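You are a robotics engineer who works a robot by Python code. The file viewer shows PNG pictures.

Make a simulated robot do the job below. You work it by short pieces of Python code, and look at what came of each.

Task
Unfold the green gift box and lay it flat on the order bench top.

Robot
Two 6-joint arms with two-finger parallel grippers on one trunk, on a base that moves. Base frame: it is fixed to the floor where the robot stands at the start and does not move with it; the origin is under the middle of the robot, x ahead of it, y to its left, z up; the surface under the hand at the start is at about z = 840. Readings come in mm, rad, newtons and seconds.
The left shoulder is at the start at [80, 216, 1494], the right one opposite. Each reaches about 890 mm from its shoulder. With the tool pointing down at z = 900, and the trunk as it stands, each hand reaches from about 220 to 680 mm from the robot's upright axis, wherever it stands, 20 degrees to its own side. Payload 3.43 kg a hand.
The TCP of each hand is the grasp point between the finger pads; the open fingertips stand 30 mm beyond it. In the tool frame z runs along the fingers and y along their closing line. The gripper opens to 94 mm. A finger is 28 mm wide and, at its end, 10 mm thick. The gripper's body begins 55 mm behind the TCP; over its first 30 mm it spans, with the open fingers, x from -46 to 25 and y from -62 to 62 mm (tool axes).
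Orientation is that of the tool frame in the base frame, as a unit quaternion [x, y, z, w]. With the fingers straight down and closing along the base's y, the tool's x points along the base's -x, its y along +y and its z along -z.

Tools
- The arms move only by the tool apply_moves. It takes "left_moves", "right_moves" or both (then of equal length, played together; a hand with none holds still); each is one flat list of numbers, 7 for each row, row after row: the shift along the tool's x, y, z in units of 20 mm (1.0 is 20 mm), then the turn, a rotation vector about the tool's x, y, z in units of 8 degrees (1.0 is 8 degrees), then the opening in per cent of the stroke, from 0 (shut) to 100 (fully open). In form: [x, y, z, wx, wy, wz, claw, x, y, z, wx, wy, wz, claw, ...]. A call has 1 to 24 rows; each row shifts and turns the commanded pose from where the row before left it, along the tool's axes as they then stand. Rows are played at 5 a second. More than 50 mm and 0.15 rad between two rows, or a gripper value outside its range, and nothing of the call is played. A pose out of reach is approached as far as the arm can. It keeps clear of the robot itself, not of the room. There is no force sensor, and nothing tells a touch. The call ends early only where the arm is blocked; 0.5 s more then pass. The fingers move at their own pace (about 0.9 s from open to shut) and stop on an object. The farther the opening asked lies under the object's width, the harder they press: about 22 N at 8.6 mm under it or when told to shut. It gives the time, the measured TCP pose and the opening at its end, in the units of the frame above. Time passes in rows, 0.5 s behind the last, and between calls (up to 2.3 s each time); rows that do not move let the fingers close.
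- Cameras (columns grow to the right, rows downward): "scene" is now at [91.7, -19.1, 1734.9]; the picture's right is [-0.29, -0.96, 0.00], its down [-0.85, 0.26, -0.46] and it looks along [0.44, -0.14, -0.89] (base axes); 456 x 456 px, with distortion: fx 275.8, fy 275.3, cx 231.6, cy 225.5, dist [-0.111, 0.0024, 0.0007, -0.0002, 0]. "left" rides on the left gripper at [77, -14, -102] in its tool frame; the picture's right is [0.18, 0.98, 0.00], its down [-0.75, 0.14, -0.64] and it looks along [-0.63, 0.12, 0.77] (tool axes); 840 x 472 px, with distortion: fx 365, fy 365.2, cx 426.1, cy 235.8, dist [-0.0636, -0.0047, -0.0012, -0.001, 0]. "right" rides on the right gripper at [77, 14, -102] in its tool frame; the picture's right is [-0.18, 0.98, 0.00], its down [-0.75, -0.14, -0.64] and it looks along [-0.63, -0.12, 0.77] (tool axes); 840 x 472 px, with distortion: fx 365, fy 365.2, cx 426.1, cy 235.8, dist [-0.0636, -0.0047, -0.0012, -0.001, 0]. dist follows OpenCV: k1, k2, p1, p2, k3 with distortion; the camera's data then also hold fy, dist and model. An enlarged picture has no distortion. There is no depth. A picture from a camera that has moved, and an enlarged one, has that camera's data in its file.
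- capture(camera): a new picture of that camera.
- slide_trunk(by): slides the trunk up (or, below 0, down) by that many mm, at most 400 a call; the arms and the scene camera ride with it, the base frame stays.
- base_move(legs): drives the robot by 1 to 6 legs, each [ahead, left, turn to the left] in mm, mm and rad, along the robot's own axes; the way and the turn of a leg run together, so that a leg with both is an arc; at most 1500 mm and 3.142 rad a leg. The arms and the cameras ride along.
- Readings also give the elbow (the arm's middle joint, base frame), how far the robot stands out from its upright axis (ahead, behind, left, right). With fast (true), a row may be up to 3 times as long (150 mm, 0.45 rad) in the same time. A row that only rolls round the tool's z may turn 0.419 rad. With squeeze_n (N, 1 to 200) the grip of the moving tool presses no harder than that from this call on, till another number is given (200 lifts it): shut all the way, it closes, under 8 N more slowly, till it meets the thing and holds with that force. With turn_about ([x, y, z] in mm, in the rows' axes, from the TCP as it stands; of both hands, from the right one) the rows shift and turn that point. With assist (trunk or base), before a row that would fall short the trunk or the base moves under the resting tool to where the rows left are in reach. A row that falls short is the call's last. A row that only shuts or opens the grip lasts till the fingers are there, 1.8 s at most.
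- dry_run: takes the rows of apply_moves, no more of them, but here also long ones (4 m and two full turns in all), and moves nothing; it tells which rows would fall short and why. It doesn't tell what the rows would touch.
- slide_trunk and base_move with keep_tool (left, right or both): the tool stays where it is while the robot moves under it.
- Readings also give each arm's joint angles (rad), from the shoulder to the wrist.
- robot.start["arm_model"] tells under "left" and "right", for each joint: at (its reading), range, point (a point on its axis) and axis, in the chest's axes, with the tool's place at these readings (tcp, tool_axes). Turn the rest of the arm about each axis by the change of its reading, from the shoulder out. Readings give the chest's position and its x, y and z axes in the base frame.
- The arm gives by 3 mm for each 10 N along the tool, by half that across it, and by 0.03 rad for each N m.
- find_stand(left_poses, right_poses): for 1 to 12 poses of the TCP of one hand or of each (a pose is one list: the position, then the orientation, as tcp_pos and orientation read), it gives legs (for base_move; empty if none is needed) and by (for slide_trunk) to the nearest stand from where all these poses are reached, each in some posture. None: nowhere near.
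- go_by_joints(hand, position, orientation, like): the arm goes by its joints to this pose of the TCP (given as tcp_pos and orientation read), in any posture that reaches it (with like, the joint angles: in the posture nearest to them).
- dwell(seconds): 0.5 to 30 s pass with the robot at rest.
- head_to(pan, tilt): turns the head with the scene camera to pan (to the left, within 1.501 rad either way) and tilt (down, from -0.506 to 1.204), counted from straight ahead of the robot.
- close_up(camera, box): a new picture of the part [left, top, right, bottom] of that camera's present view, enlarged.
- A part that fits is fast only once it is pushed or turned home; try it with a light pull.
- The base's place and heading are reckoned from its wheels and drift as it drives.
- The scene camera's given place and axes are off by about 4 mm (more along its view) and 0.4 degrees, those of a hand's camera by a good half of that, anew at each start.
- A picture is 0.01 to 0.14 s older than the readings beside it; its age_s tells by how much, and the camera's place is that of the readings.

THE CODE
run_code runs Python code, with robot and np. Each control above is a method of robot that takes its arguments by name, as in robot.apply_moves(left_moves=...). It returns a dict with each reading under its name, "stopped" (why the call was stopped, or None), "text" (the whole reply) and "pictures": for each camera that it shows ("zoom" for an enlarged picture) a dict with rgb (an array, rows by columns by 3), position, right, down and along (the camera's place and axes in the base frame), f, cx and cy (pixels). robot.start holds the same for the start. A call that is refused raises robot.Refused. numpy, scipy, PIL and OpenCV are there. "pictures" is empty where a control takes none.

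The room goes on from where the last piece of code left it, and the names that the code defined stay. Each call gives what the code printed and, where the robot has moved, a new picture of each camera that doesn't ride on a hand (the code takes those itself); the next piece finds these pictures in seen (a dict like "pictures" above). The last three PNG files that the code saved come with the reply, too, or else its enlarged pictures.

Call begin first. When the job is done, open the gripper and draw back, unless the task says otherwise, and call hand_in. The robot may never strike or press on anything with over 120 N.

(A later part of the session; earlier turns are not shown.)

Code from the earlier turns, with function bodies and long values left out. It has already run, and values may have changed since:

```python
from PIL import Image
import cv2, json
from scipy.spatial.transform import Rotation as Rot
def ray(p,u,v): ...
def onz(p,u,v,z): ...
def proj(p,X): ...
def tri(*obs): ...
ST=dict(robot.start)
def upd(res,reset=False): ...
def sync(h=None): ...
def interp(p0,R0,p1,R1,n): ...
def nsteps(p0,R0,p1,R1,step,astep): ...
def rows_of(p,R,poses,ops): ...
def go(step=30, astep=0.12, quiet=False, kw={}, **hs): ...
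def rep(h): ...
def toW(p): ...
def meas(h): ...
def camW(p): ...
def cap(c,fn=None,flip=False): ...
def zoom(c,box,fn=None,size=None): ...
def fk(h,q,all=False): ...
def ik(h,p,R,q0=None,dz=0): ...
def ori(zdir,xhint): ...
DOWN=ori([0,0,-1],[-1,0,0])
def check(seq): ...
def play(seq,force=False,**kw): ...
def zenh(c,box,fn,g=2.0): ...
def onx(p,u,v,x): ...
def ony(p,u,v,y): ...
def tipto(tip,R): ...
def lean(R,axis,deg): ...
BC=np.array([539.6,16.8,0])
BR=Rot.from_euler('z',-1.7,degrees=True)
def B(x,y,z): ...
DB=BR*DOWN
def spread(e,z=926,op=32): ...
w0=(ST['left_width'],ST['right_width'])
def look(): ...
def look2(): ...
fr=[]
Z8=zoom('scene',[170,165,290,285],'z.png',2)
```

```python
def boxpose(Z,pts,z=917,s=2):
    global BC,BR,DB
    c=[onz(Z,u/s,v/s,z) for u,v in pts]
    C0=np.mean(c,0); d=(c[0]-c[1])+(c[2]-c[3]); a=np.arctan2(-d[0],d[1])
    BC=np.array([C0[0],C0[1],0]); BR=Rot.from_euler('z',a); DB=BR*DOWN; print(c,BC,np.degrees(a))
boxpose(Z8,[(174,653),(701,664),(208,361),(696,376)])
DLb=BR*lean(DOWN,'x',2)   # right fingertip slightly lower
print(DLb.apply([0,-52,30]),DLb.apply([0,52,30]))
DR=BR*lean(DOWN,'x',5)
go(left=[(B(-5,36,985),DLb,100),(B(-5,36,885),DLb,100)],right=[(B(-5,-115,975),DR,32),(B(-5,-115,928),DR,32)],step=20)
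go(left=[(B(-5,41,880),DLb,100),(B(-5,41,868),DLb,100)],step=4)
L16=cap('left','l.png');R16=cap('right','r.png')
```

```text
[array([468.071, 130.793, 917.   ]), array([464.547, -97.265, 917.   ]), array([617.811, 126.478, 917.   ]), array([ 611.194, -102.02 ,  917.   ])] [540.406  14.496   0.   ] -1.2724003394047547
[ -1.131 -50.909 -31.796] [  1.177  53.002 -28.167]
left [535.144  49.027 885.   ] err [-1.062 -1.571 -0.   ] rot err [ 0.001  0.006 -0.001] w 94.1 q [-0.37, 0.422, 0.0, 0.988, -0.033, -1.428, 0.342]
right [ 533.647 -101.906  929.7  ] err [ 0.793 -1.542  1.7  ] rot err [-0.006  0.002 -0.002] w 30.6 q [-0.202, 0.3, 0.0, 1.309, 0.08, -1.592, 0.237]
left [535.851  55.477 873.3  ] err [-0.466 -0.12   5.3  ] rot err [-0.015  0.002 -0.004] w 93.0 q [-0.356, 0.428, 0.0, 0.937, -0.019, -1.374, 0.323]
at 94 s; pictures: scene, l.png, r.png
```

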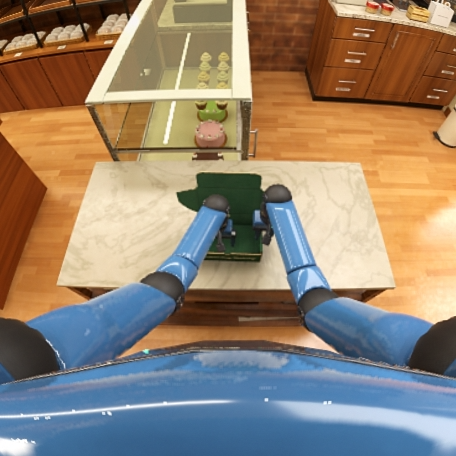

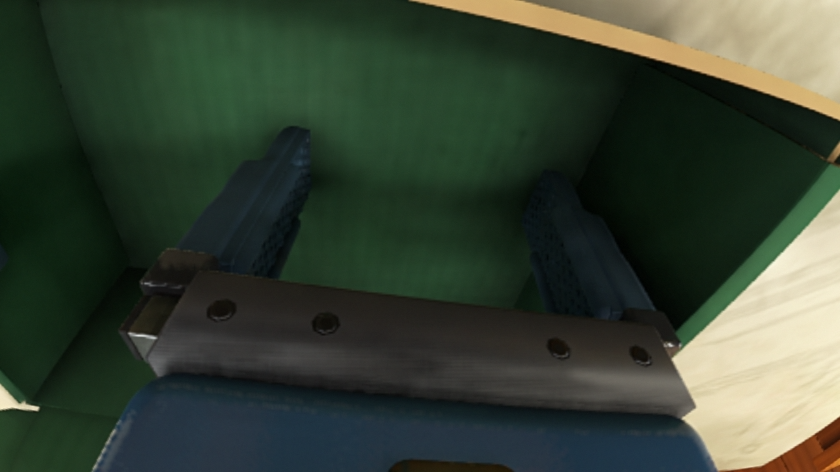

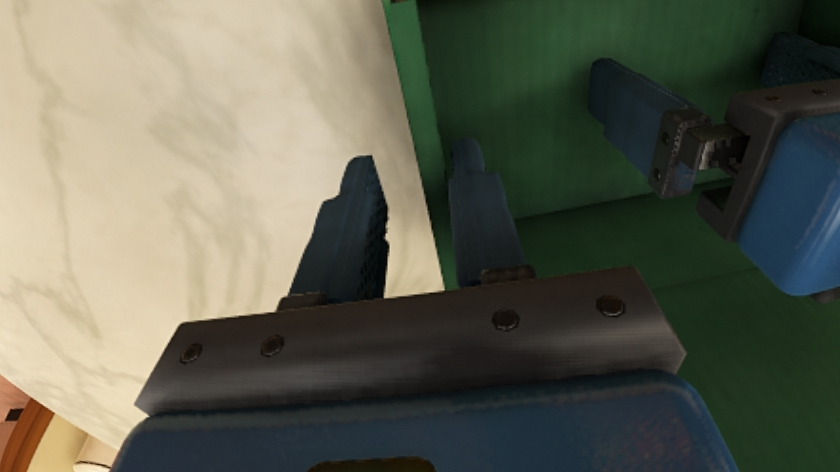

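```python
DLb=BR*lean(DOWN,'x',3.5)
go(left=(B(-5,43,861),DLb,100),step=3)
w0=ST['right_width']
def footR():
    im=zoom('left',[0,0,200,280])['rgb']; return (255*np.clip(im/255*2.2,0,1)**.8).astype(np.uint8)
fr=[footR()]
for yl,yr,z_ in ((45,-123,926),(48,-128,926),(50,-132,926),(50,-132,934),(50,-133,942)):
    go(left=(B(-5,yl,861),DLb,100),right=(B(-5,yr,z_),DR,32),step=3); print('Fy~',5.1*(ST['right_width']-w0))
    if z_>926 or yr==-132: fr.append(footR())
Image.fromarray(np.vstack([np.hstack(fr[:2]),np.hstack(fr[2:])])).save('a.png')
R17=cap('right','r.png')
```

```text
left [536.041  55.54  873.   ] err [-0.321 -2.057 12.   ] rot err [-0.042 -0.002 -0.01 ] w 93.2 q [-0.353, 0.433, 0.0, 0.925, -0.019, -1.363, 0.318]
left [534.873  56.522 872.2  ] err [-1.534 -3.074 11.2  ] rot err [-0.052 -0.003 -0.008] w 94.2 q [-0.349, 0.429, 0.0, 0.93, -0.009, -1.361, 0.311]
right [ 530.383 -105.727  929.1  ] err [-2.293  2.636  3.1  ] rot err [-0.001 -0.005 -0.002] w 32.9 q [-0.19, 0.293, 0.0, 1.312, 0.086, -1.587, 0.225]
Fy~ 11.729999999999984
left [535.031  56.68  872.   ] err [-1.442 -5.915 11.   ] rot err [-0.058 -0.004 -0.01 ] w 94.2 q [-0.347, 0.428, 0.0, 0.934, -0.005, -1.361, 0.309]
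right [ 531.424 -106.962  929.9  ] err [-1.141  6.399  3.9  ] rot err [ 0.007 -0.006 -0.   ] w 34.6 q [-0.185, 0.291, 0.0, 1.318, 0.093, -1.585, 0.22]
Fy~ 20.4
left [535.445  58.292 873.2  ] err [-1.073 -6.303 12.2  ] rot err [-0.056 -0.004 -0.008] w 94.2 q [-0.344, 0.426, 0.0, 0.935, -0.007, -1.361, 0.307]
right [ 530.723 -109.933  928.8  ] err [-1.753  7.427  2.8  ] rot err [ 0.009 -0.006 -0.002] w 34.8 q [-0.176, 0.288, 0.0, 1.321, 0.094, -1.585, 0.211]
Fy~ 21.419999999999977
left [538.225  56.896 872.6  ] err [ 1.708 -7.699 11.6  ] rot err [-0.057 -0.002 -0.01 ] w 94.2 q [-0.346, 0.426, 0.0, 0.939, -0.005, -1.363, 0.307]
right [ 532.049 -111.39   931.8  ] err [-0.427  5.97  -2.2  ] rot err [-0.001 -0.009 -0.004] w 34.3 q [-0.18, 0.284, 0.0, 1.337, 0.084, -1.595, 0.216]
Fy~ 18.869999999999976
left [538.225  56.896 872.6  ] err [ 1.708 -7.699 11.6  ] rot err [-0.057 -0.002 -0.01 ] w 94.2 q [-0.346, 0.428, 0.0, 0.935, -0.005, -1.361, 0.305]
right [ 529.961 -111.766  938.1  ] err [-2.493  6.594 -3.9  ] rot err [ 0.006 -0.01  -0.004] w 33.9 q [-0.175, 0.279, 0.0, 1.368, 0.089, -1.62, 0.216]
Fy~ 16.829999999999984
at 99 s; pictures: scene, a.png, r.png
```

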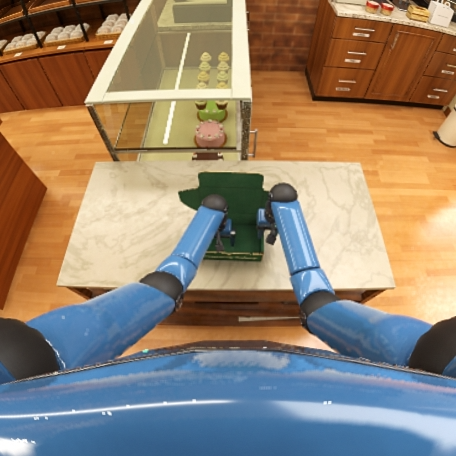

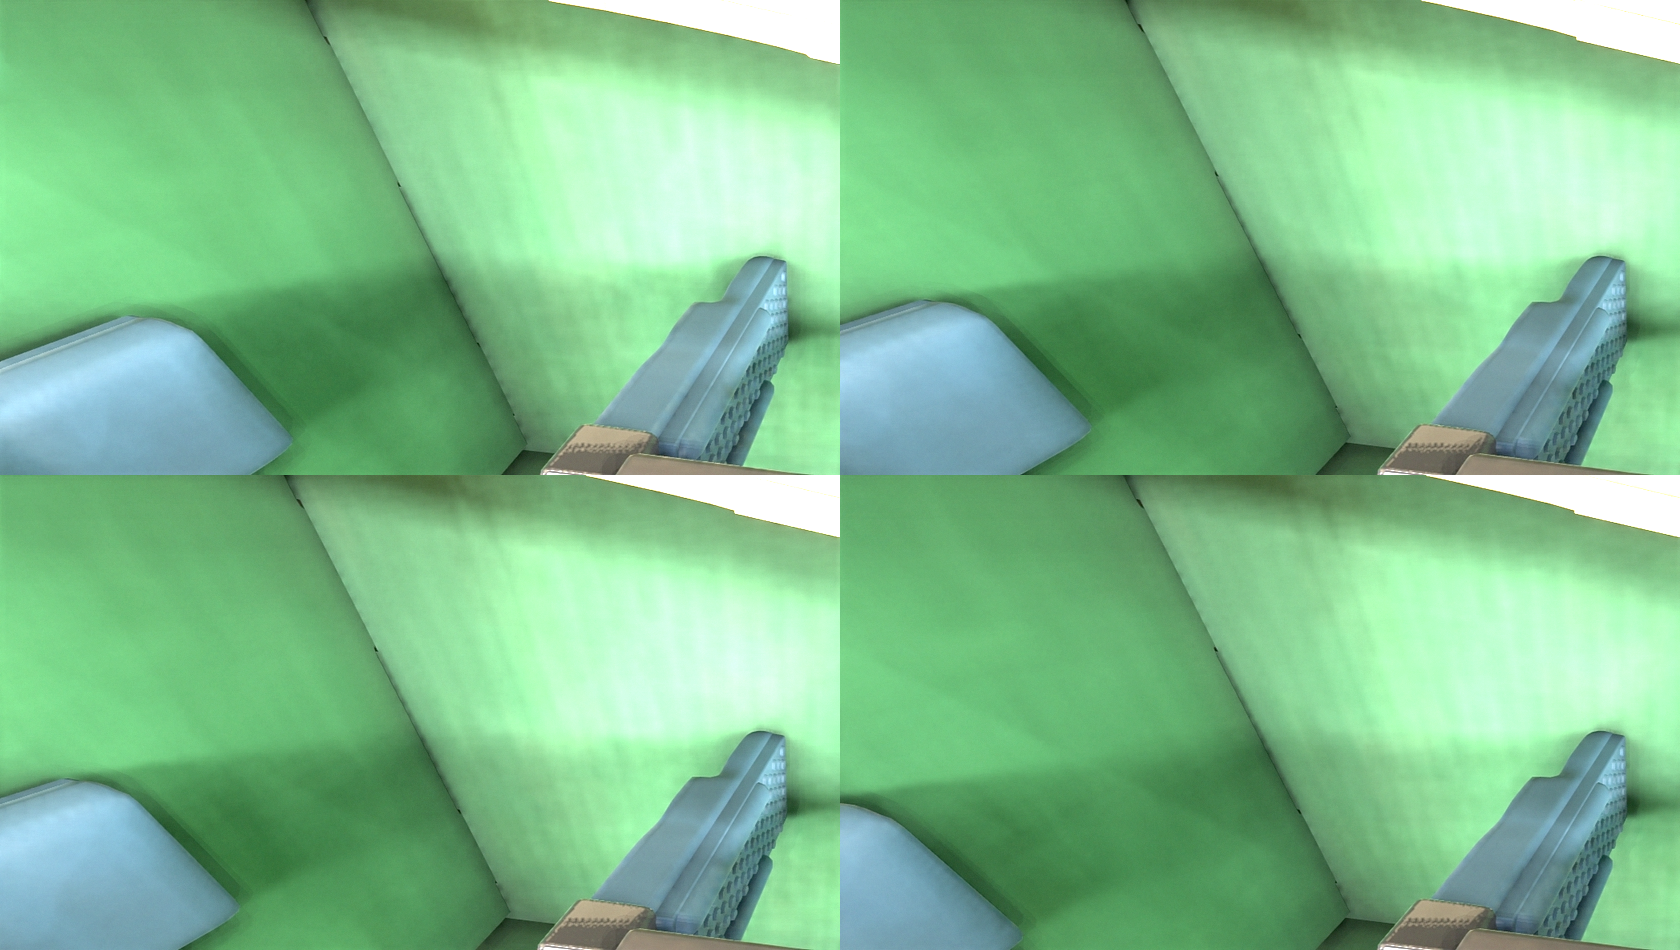

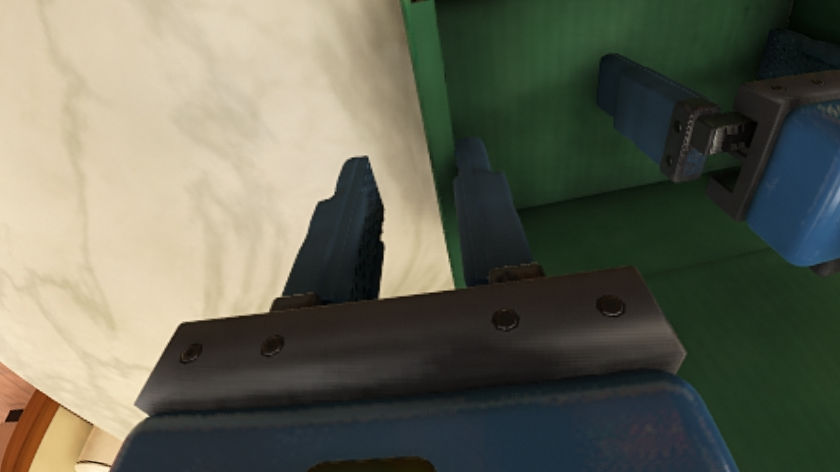

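```python
go(left=(B(-5,45,861),DLb,100),right=(B(-5,-122,940),DR,32),step=3)
go(left=(B(-5,43,872),DLb,100),right=(B(-5,-120,926),DR,32),step=4)
L18=cap('left','l.png')
a=zenh('left',[500,120,740,380],'a.png',3)
Z9=zoom('scene',[170,165,290,285],'z.png',2)
```

```text
left [538.13   56.548 873.   ] err [ 1.723 -3.048 12.   ] rot err [-0.048 -0.005 -0.008] w 93.9 q [-0.349, 0.433, 0.0, 0.925, -0.012, -1.36, 0.311]
right [ 532.941 -107.723  942.3  ] err [ 0.243 -0.361  2.3  ] rot err [-0.003 -0.003 -0.006] w 30.2 q [-0.188, 0.297, 0.0, 1.346, 0.08, -1.625, 0.23]
left [535.98   56.679 873.7  ] err [-0.382 -0.918  1.7  ] rot err [-0.016 -0.004  0.   ] w 93.9 q [-0.363, 0.426, 0.0, 0.948, -0.045, -1.386, 0.342]
right [ 534.176 -106.366  926.3  ] err [ 1.434 -1.003  0.3  ] rot err [-0.004 -0.001 -0.006] w 30.2 q [-0.192, 0.297, 0.0, 1.307, 0.08, -1.583, 0.229]
at 103 s; pictures: scene, l.png, a.png, z.png
```

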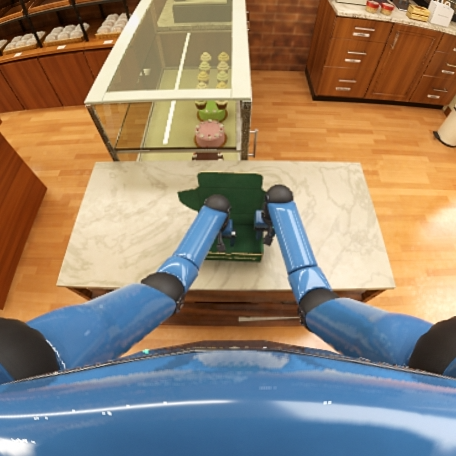

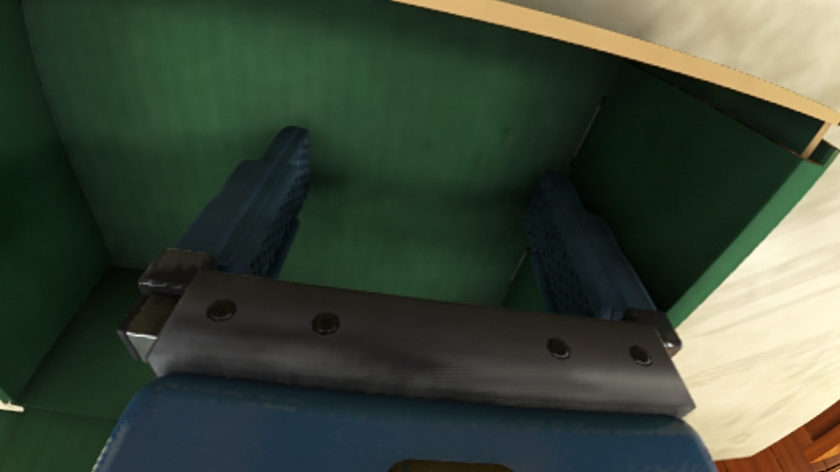

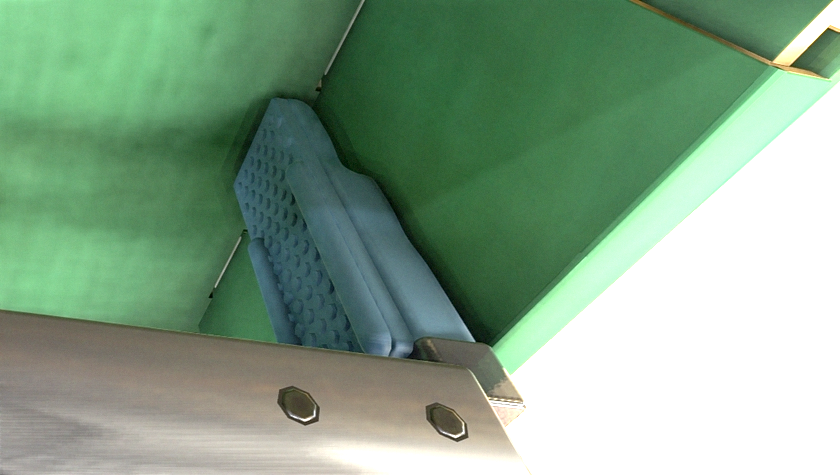

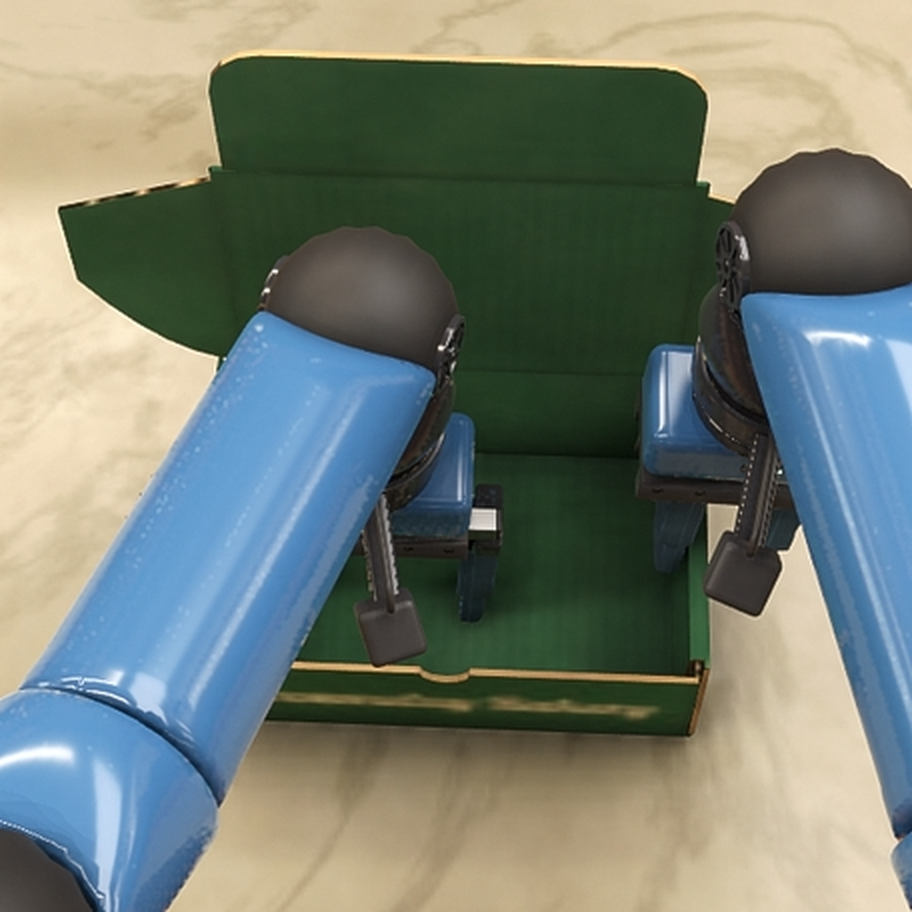

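```python
go(left=(B(-5,46,857),DLb,100),right=(B(-5,-124,922),DR,32),step=4)
fr=[footR()]
for yl,yr,z_ in ((52,-133,922),(54,-138,924),(54,-139,934),(54,-139,942),(54,-139,948)):
    go(left=(B(-5,yl,857),DLb,100),right=(B(-5,yr,z_),DR,32),step=3); print('Fy~',5.1*(ST['right_width']-w0))
    if z_>926: fr.append(footR())
Image.fromarray(np.vstack([np.hstack(fr[:2]),np.hstack(fr[2:])])).save('a.png')
R17=cap('right','r.png')
```

```text
left [537.437  58.004 872.8  ] err [ 1.008 -2.592 15.8  ] rot err [-0.052 -0.003 -0.002] w 93.4 q [-0.346, 0.433, 0.0, 0.923, -0.009, -1.356, 0.314]
right [ 530.537 -108.098  925.6  ] err [-2.117  1.263  3.6  ] rot err [-0.001 -0.005 -0.006] w 31.5 q [-0.185, 0.297, 0.0, 1.295, 0.084, -1.571, 0.223]
left [537.532  58.352 872.7  ] err [ 0.97  -8.243 15.7  ] rot err [-0.056 -0.004 -0.002] w 93.9 q [-0.344, 0.431, 0.0, 0.927, -0.007, -1.358, 0.312]
right [ 530.469 -110.438  925.1  ] err [-1.984  7.921  3.1  ] rot err [ 0.009 -0.008 -0.004] w 35.7 q [-0.175, 0.291, 0.0, 1.304, 0.094, -1.569, 0.213]
Fy~ 26.010000000000005
left [537.434  56.739 874.2  ] err [  0.828 -11.855  17.2  ] rot err [-0.058 -0.004 -0.006] w 93.7 q [-0.346, 0.431, 0.0, 0.929, -0.007, -1.358, 0.311]
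right [ 531.161 -112.527  925.2  ] err [-1.181 10.832  1.2  ] rot err [ 0.012 -0.011 -0.004] w 35.0 q [-0.171, 0.286, 0.0, 1.311, 0.098, -1.569, 0.208]
Fy~ 22.43999999999999
left [538.348  54.935 872.8  ] err [  1.742 -13.659  15.8  ] rot err [-0.058 -0.002 -0.014] w 93.6 q [-0.347, 0.433, 0.0, 0.925, -0.003, -1.358, 0.304]
right [ 531.376 -116.354  929.4  ] err [-0.944  8.005 -4.6  ] rot err [ 0.006 -0.01  -0.006] w 37.0 q [-0.169, 0.281, 0.0, 1.333, 0.089, -1.588, 0.208]
Fy~ 32.63999999999999
left [538.633  55.029 872.8  ] err [  2.027 -13.565  15.8  ] rot err [-0.058 -0.004 -0.012] w 93.6 q [-0.347, 0.433, 0.0, 0.927, -0.003, -1.358, 0.305]
right [ 529.636 -116.509  937.6  ] err [-2.684  7.85  -4.4  ] rot err [ 0.011 -0.007 -0.006] w 36.6 q [-0.166, 0.279, 0.0, 1.361, 0.096, -1.616, 0.208]
Fy~ 30.599999999999998
left [538.927  60.183 874.1  ] err [ 2.32  -8.411 17.1  ] rot err [-0.049 -0.011 -0.012] w 93.6 q [-0.337, 0.428, 0.0, 0.934, -0.012, -1.356, 0.297]
right [ 533.604 -126.255  948.7  ] err [ 1.283 -1.897  0.7  ] rot err [-0.001 -0.005  0.002] w 29.6 q [-0.152, 0.291, 0.0, 1.381, 0.084, -1.656, 0.19]
Fy~ -5.1
at 111 s; pictures: scene, a.png, r.png
```

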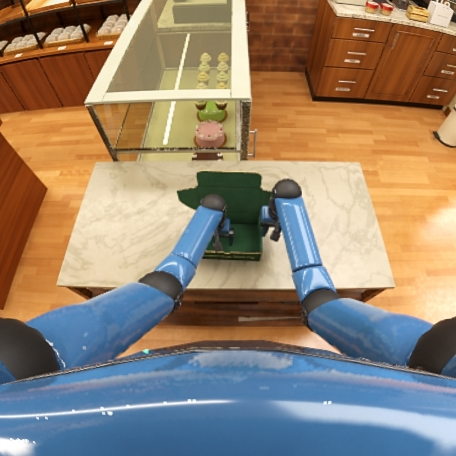

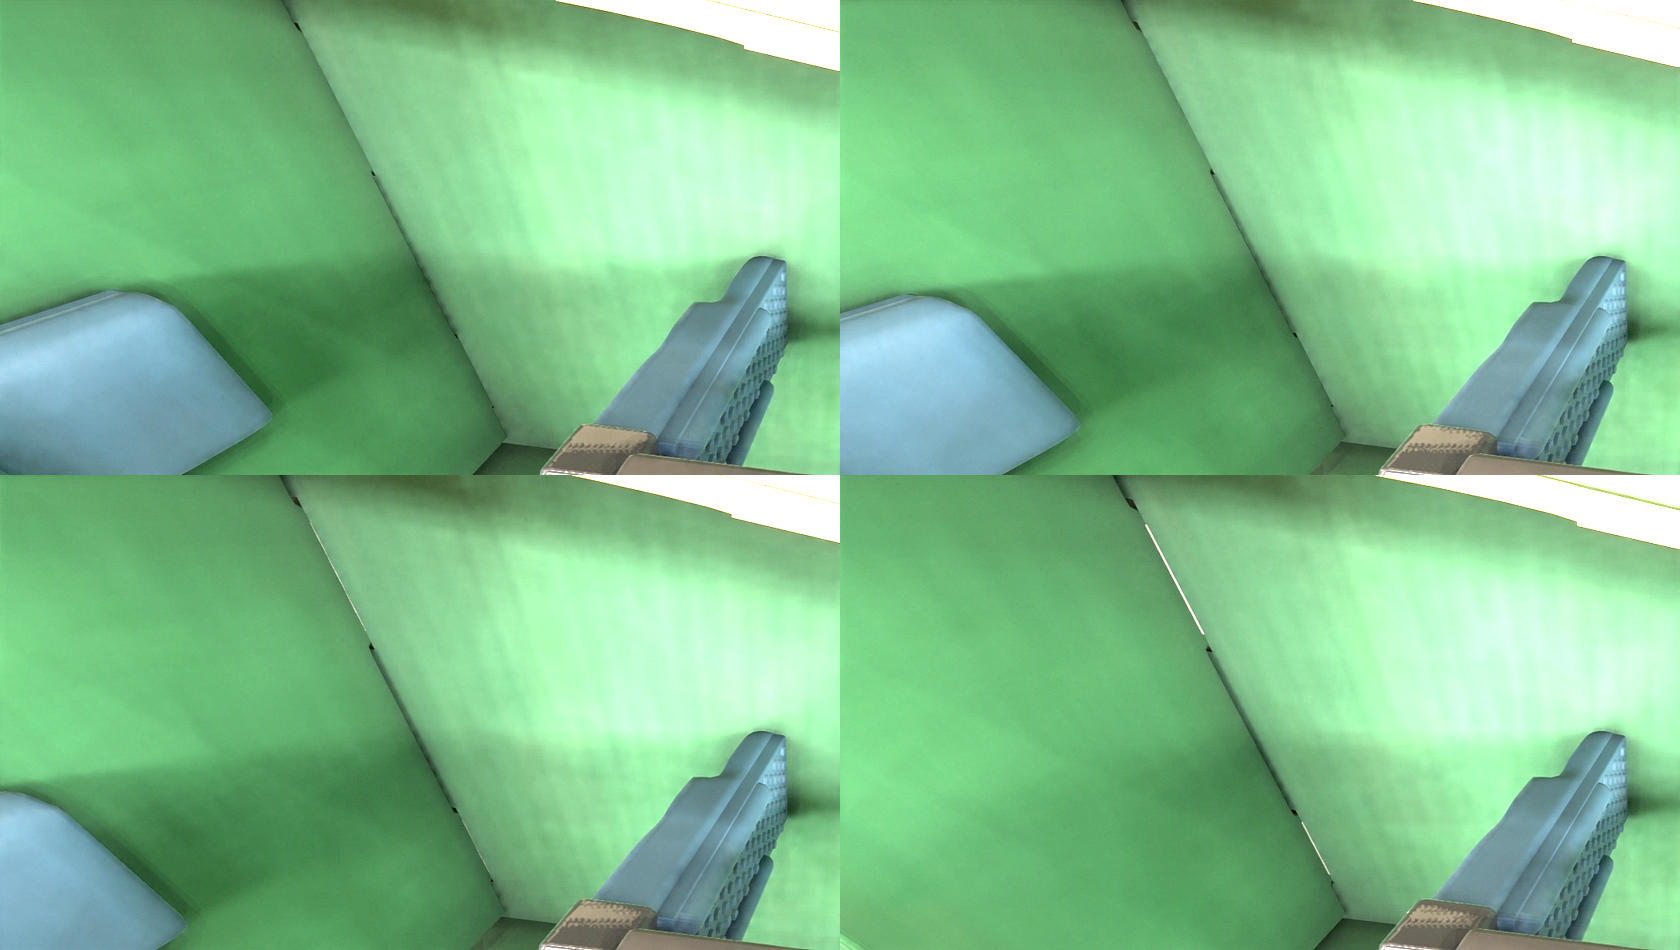

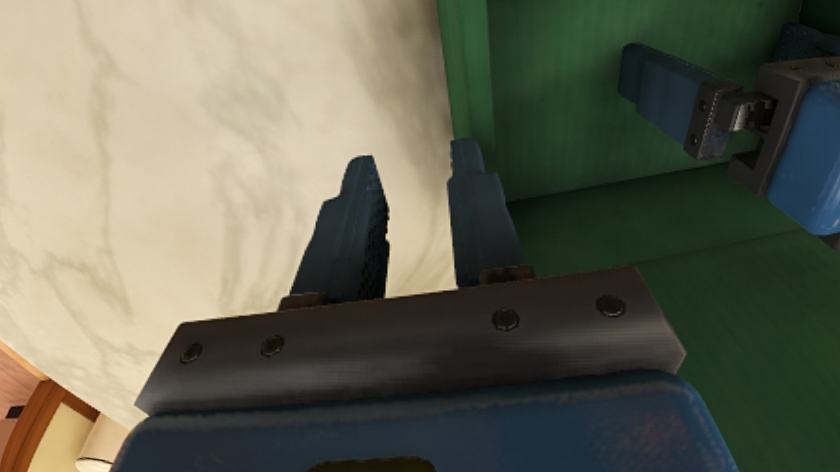

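```python
go(left=(B(-5,43,871),DLb,100),right=(B(-5,-139,965),DR,32),step=5)
a=zenh('left',[0,0,120,160],'a.png',2.2)
go(right=(B(-45,-118,965),DB,60),step=20)
R19=cap('right','r.png')
u=proj(R19,[B(-70,-114,917)])[0]; print(u)
b=zenh('right',[u[0]-62,u[1]-40,u[0]+62,u[1]+30],'b.png',1.3)
```

```text
left [537.437  58.004 875.5  ] err [1.075 0.407 4.5  ] rot err [-0.008 -0.005  0.002] w 93.1 q [-0.363, 0.426, 0.0, 0.948, -0.054, -1.386, 0.342]
right [ 531.203 -125.049  966.9  ] err [-1.118 -0.691  1.9  ] rot err [-0.004  0.     0.002] w 29.6 q [-0.15, 0.283, 0.0, 1.45, 0.084, -1.716, 0.194]
right [ 492.474 -101.96   965.3  ] err [-0.323  0.515  0.3  ] rot err [-0.005 -0.007  0.003] w 56.9 q [-0.26, 0.192, 0.0, 1.576, -0.007, -1.765, 0.286]
[427.646  98.492]
at 115 s; pictures: scene, a.png, r.png, b.png
```

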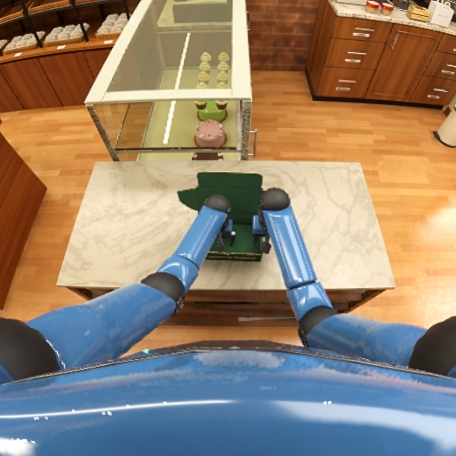

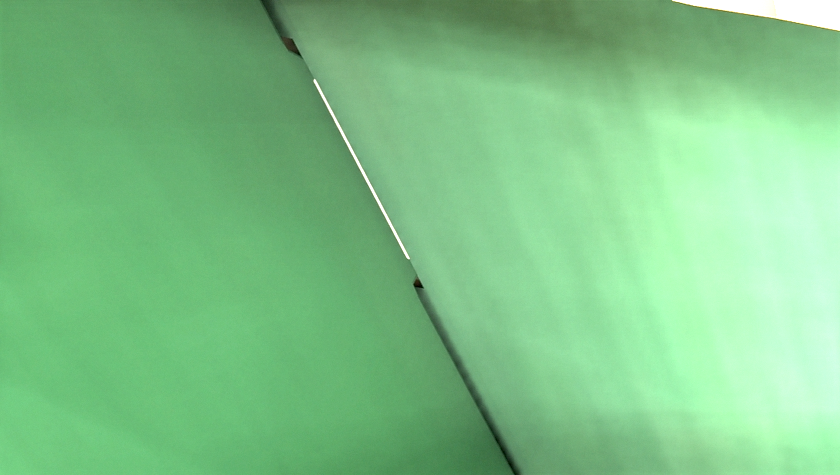

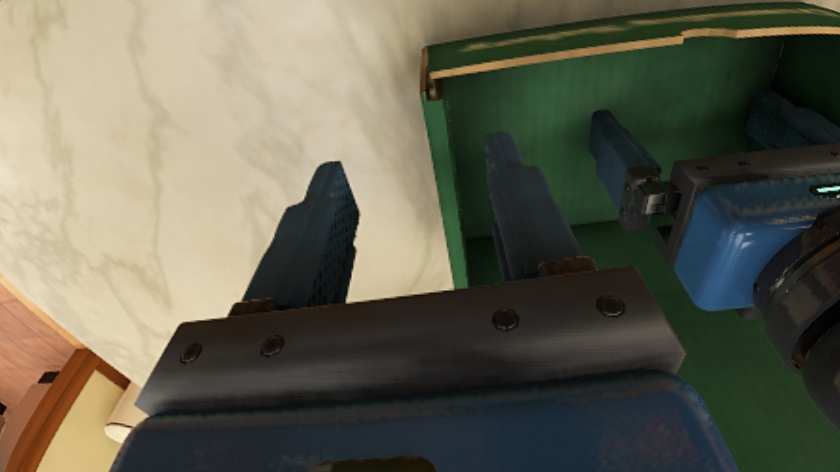

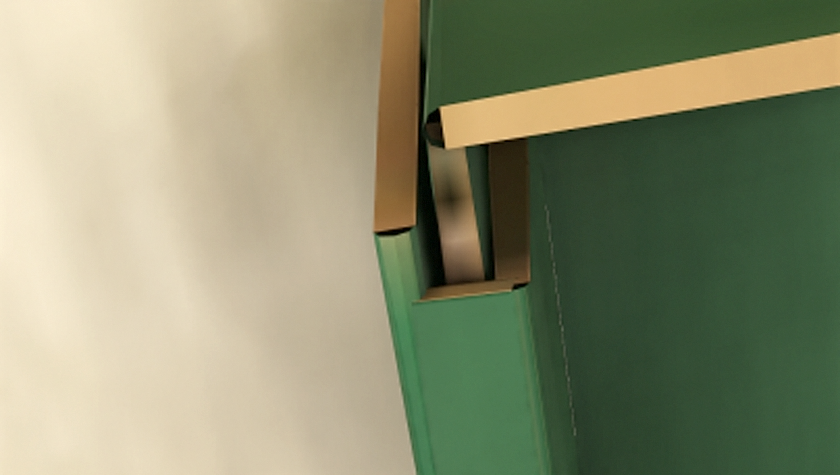

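```python
pts=[onz(b,*uv,917) for uv in [(374,233),(416,474),(529,283),(545,474)]]
for p_ in pts: print(BR.inv().apply(p_-BC))
yc=np.mean([BR.inv().apply(p_-BC)[1] for p_ in pts]); print(yc)
go(right=[(B(-5,yc,965),DB,40),(B(-5,yc,925),DB,40)],step=15)
go(left=(B(-5,43,856),DLb,100),step=4)
go(right=(None,None,0))
fr=[zenh('left',[0,0,120,160],'t.png',2.2)['rgb']]
for z_ in (932,939,945):
    go(right=(B(-5,yc,z_),DB,0),step=2)
    fr.append(zoom('left',[0,0,120,160])['rgb'])
rep('left')
def grid(fr,fn,g=2.2):
    while len(fr)%2: fr=fr+[fr[0]*0]
    im=np.vstack([np.hstack(fr[i:i+2]) for i in range(0,len(fr),2)])
    Image.fromarray((255*np.clip(im/255*g,0,1)**.8).astype(np.uint8)).save(fn)
grid(fr,'a.png')
R20=cap('right','r.png')
```

```text
[ -73.215 -116.542  917.   ]
[ -57.334 -116.822  917.   ]
[ -68.428 -107.556  917.   ]
[ -55.792 -108.417  917.   ]
-112.3342404020772
right [534.825 -96.88  925.2  ] err [1.913 0.819 0.2  ] rot err [-0.004 -0.001  0.001] w 37.6 q [-0.246, 0.318, 0.0, 1.276, -0.005, -1.597, 0.276]
left [536.267  58.354 873.8  ] err [-0.095  0.757 17.8  ] rot err [-0.044 -0.004 -0.002] w 92.4 q [-0.347, 0.438, 0.0, 0.913, -0.017, -1.356, 0.316]
right [531.415 -94.218 928.5  ] err [-1.498  3.481  3.5  ] rot err [-0.003 -0.007 -0.006] w 9.4 q [-0.248, 0.316, 0.0, 1.276, -0.002, -1.59, 0.284]
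right [530.146 -96.429 927.6  ] err [-2.767  1.27  -4.4  ] rot err [-0.003 -0.009 -0.009] w 9.3 q [-0.246, 0.311, 0.0, 1.29, -0.002, -1.595, 0.29]
right [530.522 -98.517 931.1  ] err [-2.391 -0.818 -7.9  ] rot err [-0.009 -0.007 -0.014] w 8.8 q [-0.25, 0.309, 0.0, 1.302, -0.009, -1.609, 0.295]
right [530.557 -96.714 937.2  ] err [-2.356  0.985 -7.8  ] rot err [-0.013 -0.006 -0.016] w 9.2 q [-0.251, 0.309, 0.0, 1.318, -0.014, -1.627, 0.297]
left [538.254  55.536 875.9  ] err [ 1.893 -2.061 19.9  ] rot err [-0.075  0.002 -0.02 ] w 93.8 q [-0.34, 0.429, 0.0, 0.944, 0.014, -1.368, 0.288]
at 121 s; pictures: scene, t.png, a.png, r.png
```

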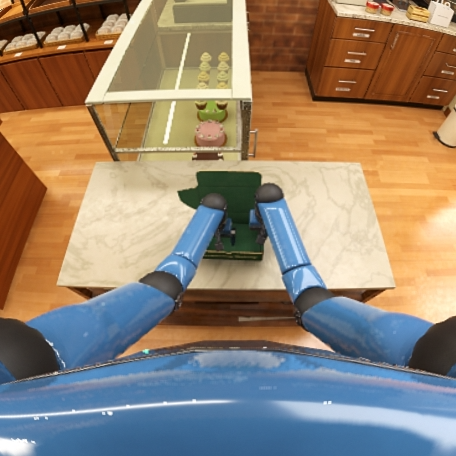

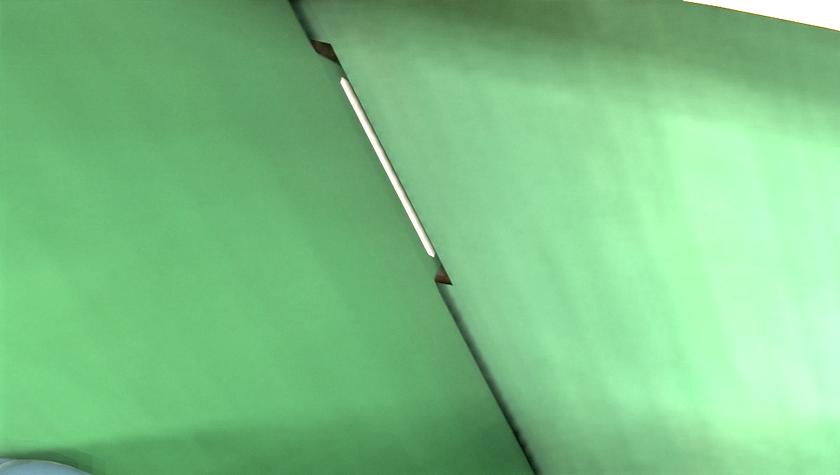

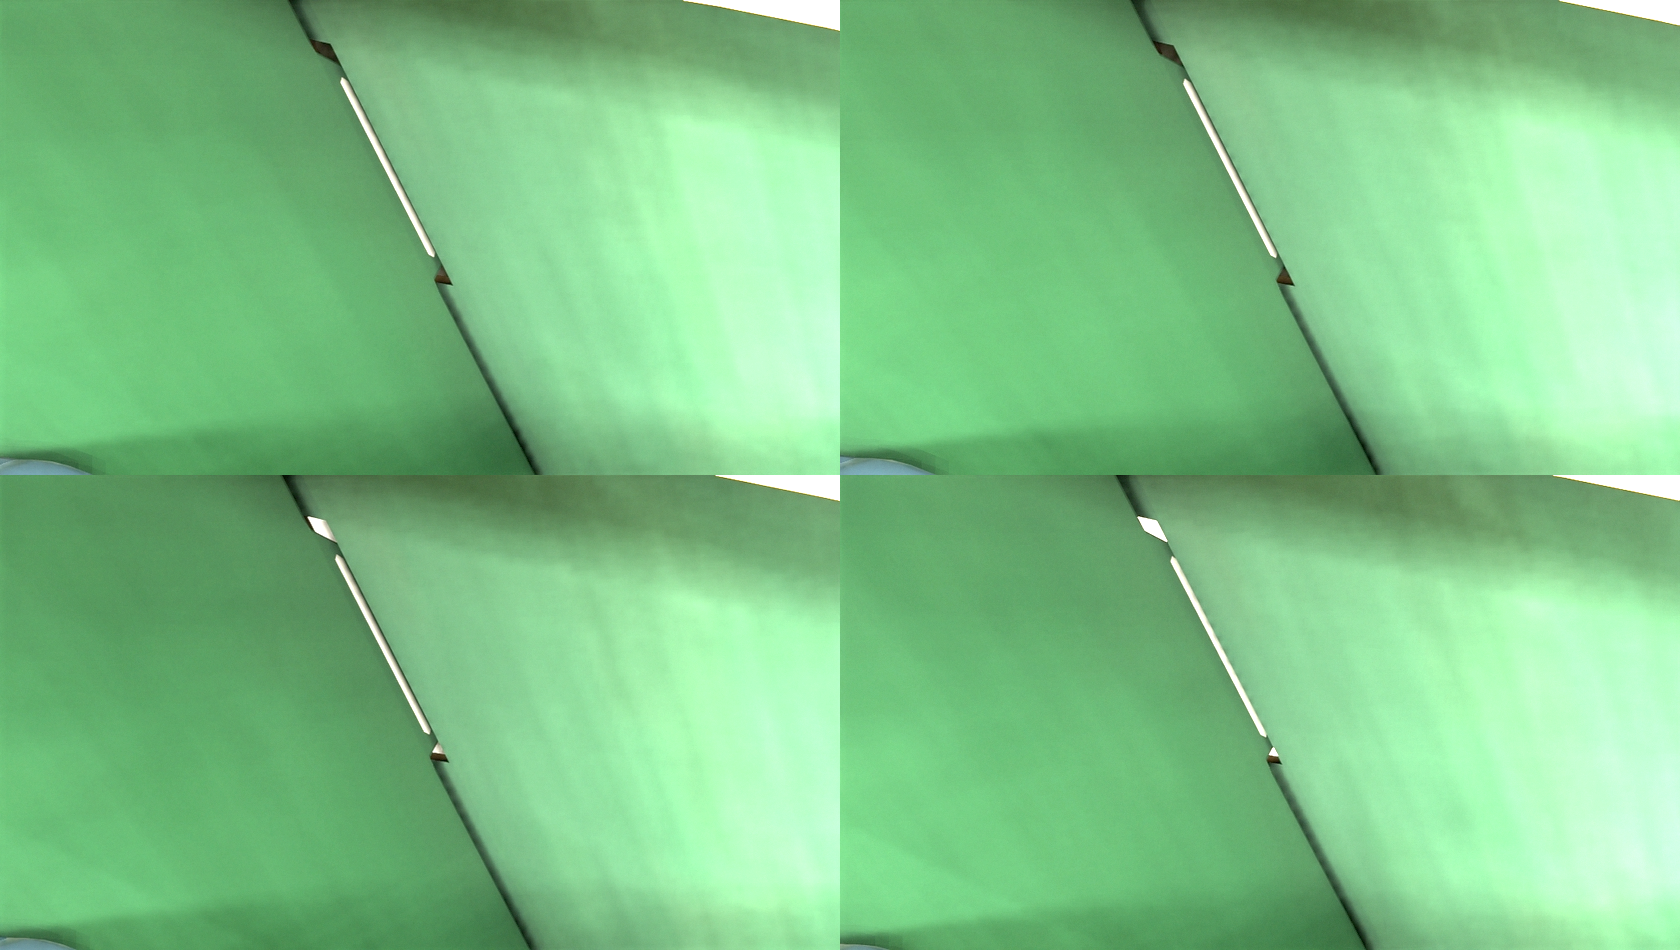

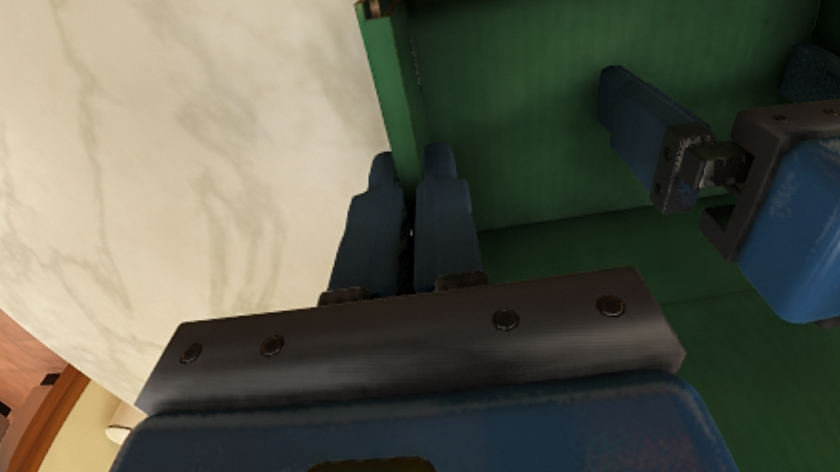

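```python
go(right=(B(-5,yc,926),DB,0),step=4)
go(right=(None,None,45))
go(left=(B(-5,41,872),DLb,100),step=4)
go(left=[(B(-5,36,890),DB,100),(B(-5,36,985),DB,100)],right=[(B(-5,yc,945),DB,45),(B(-5,yc,985),DB,100)],step=20)
sync()
F45=BR*lean(DOWN,'y',-45); print(F45.apply([0,0,1]))
go(left=[(B(-60,121,985),DB,100),(B(-60,121,960),F45,100)],right=[(B(-60,-126,985),DB,100),(B(-60,-126,960),F45,100)],step=20)
R21=cap('right'); L21=cap('left')
u=proj(R21,[B(-70,-112,915)])[0]; a=zenh('right',[u[0]-62,u[1]-40,u[0]+62,u[1]+30],'a.png',1.3)
u=proj(L21,[B(-70,107,915)])[0]; b=zenh('left',[u[0]-62,u[1]-40,u[0]+62,u[1]+30],'b.png',1.3)
Image.fromarray(np.vstack([R21['rgb'],L21['rgb']])).save('c.png')
```

```text
right [530.046 -99.623 928.2  ] err [-2.867 -1.924  2.2  ] rot err [-0.008 -0.003 -0.012] w 8.9 q [-0.246, 0.316, 0.0, 1.279, -0.007, -1.595, 0.291]
right [533.495 -98.269 924.6  ] err [ 0.582 -0.57  -1.4  ] rot err [-0.007 -0.009 -0.006] w 41.8 q [-0.246, 0.323, 0.0, 1.265, -0.007, -1.587, 0.283]
left [536.075  57.026 876.1  ] err [-0.242  1.429  4.1  ] rot err [-0.014  0.    -0.002] w 94.0 q [-0.365, 0.426, 0.0, 0.946, -0.045, -1.388, 0.342]
left [534.643  51.811 985.9  ] err [-1.564  1.212  0.9  ] rot err [0.004 0.003 0.   ] w 94.0 q [-0.356, 0.375, 0.0, 1.377, -0.002, -1.756, 0.325]
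right [532.545 -98.9   986.5  ] err [-0.368 -1.201  1.5  ] rot err [-0.005 -0.009 -0.004] w 93.9 q [-0.248, 0.312, 0.0, 1.475, -0.007, -1.784, 0.283]
[ 0.707 -0.016 -0.707]
left [483.657 136.681 959.3  ] err [ 0.55  -0.118 -0.7  ] rot err [-0.001 -0.004  0.   ] w 94.0 q [-0.293, -0.232, 0.0, 1.829, -0.244, -0.841, 0.353]
right [ 476.047 -110.248  961.4  ] err [-1.576 -0.108  1.4  ] rot err [-0.002  0.002 -0.   ] w 93.9 q [-0.398, -0.223, 0.0, 1.833, -0.38, -0.911, 0.552]
at 130 s; pictures: scene, a.png, b.png, c.png
```

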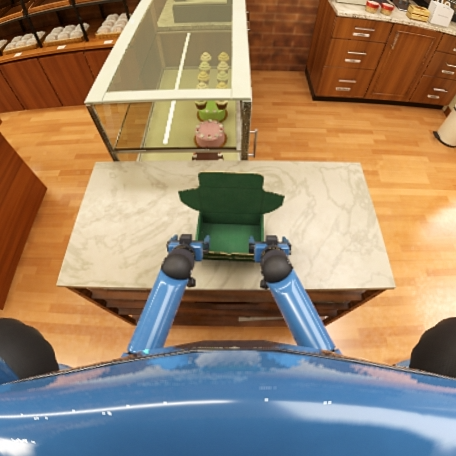

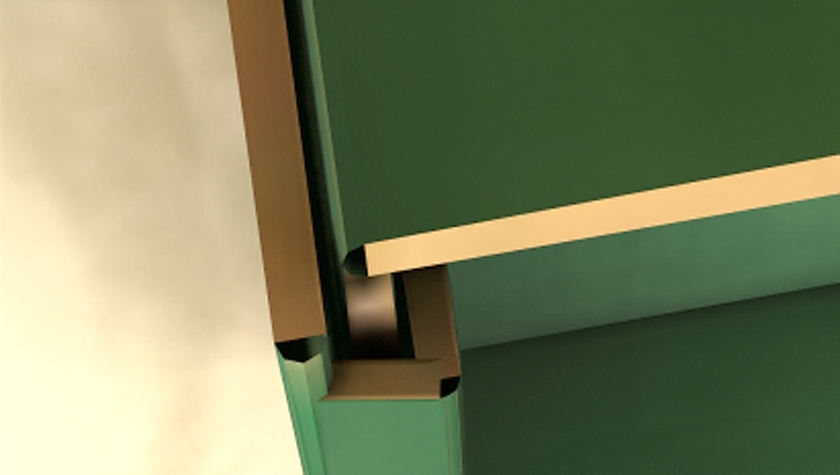

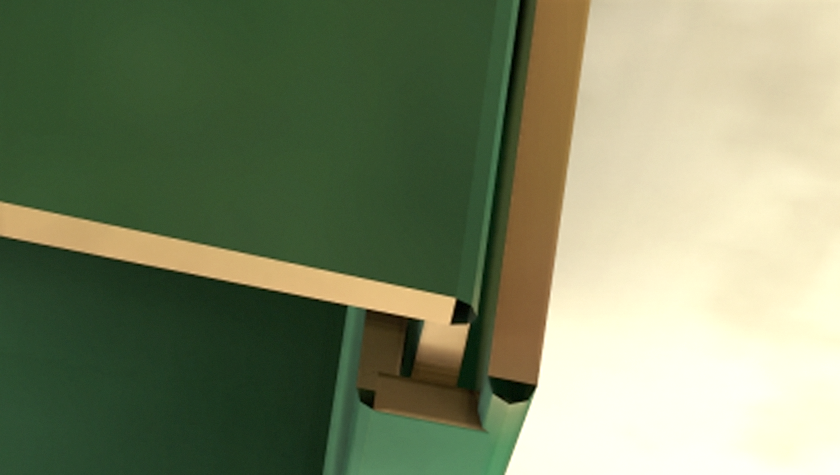

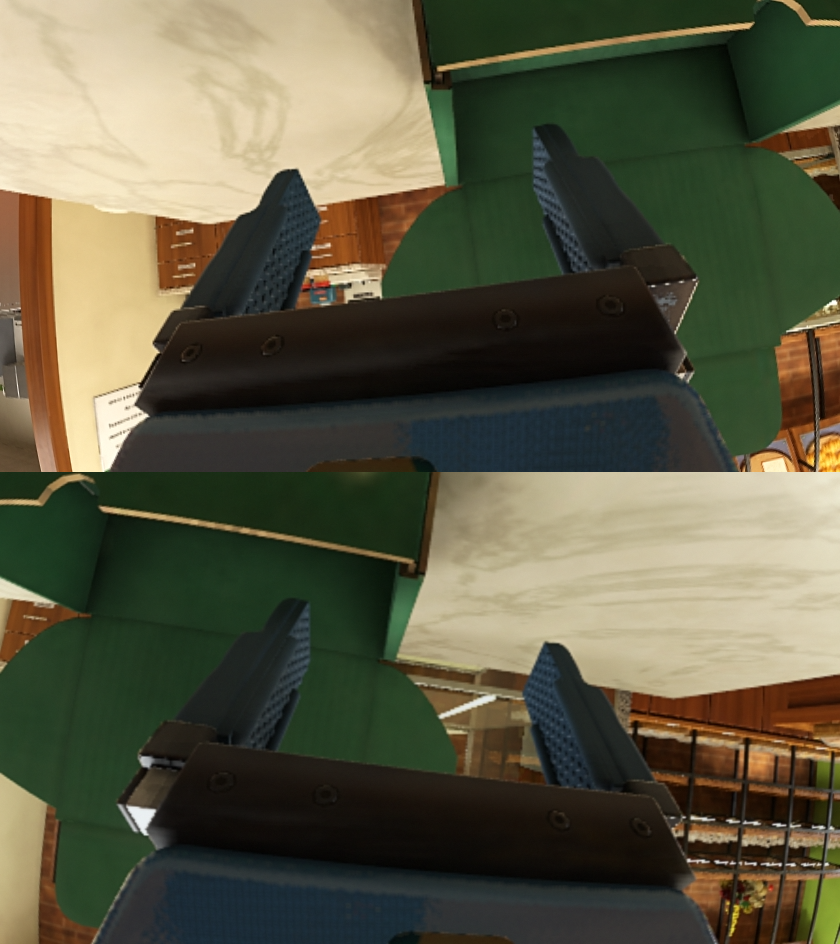

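```python
go(left=[(B(-60,121,985),DB,45),(B(-25,108,965),DB,45)],right=[(B(-60,-126,985),DB,45),(B(-25,-112,965),DB,45)],step=25)
R22=cap('right','r.png'); L22=cap('left','l.png')
def overlay(p,segs,fn,col=(255,0,0)):
    im=p['rgb'].copy()
    for s in segs:
        P=np.linspace(np.array(s[0],float),np.array(s[1],float),20); uv=proj(p,P)
        cv2.polylines(im,[np.int32(uv*16)],False,col,1,cv2.LINE_AA,4)
    Image.fromarray(im).save(fn)
a=zoom('right',[300,0,560,270]); b=zoom('left',[290,0,550,270])
Image.fromarray(np.vstack([a['rgb'],b['rgb']])).save('c.png')
```

```text
left [517.31  121.917 964.9  ] err [-0.5   -1.108 -0.1  ] rot err [ 0.001 -0.004  0.   ] w 42.6 q [-0.22, 0.26, 0.0, 1.48, -0.002, -1.735, 0.188]
right [513.924 -96.116 965.6  ] err [0.999 0.805 0.6  ] rot err [-0.003  0.006  0.005] w 43.0 q [-0.262, 0.26, 0.0, 1.482, -0.003, -1.745, 0.288]
at 133 s; pictures: scene, r.png, l.png, c.png
```

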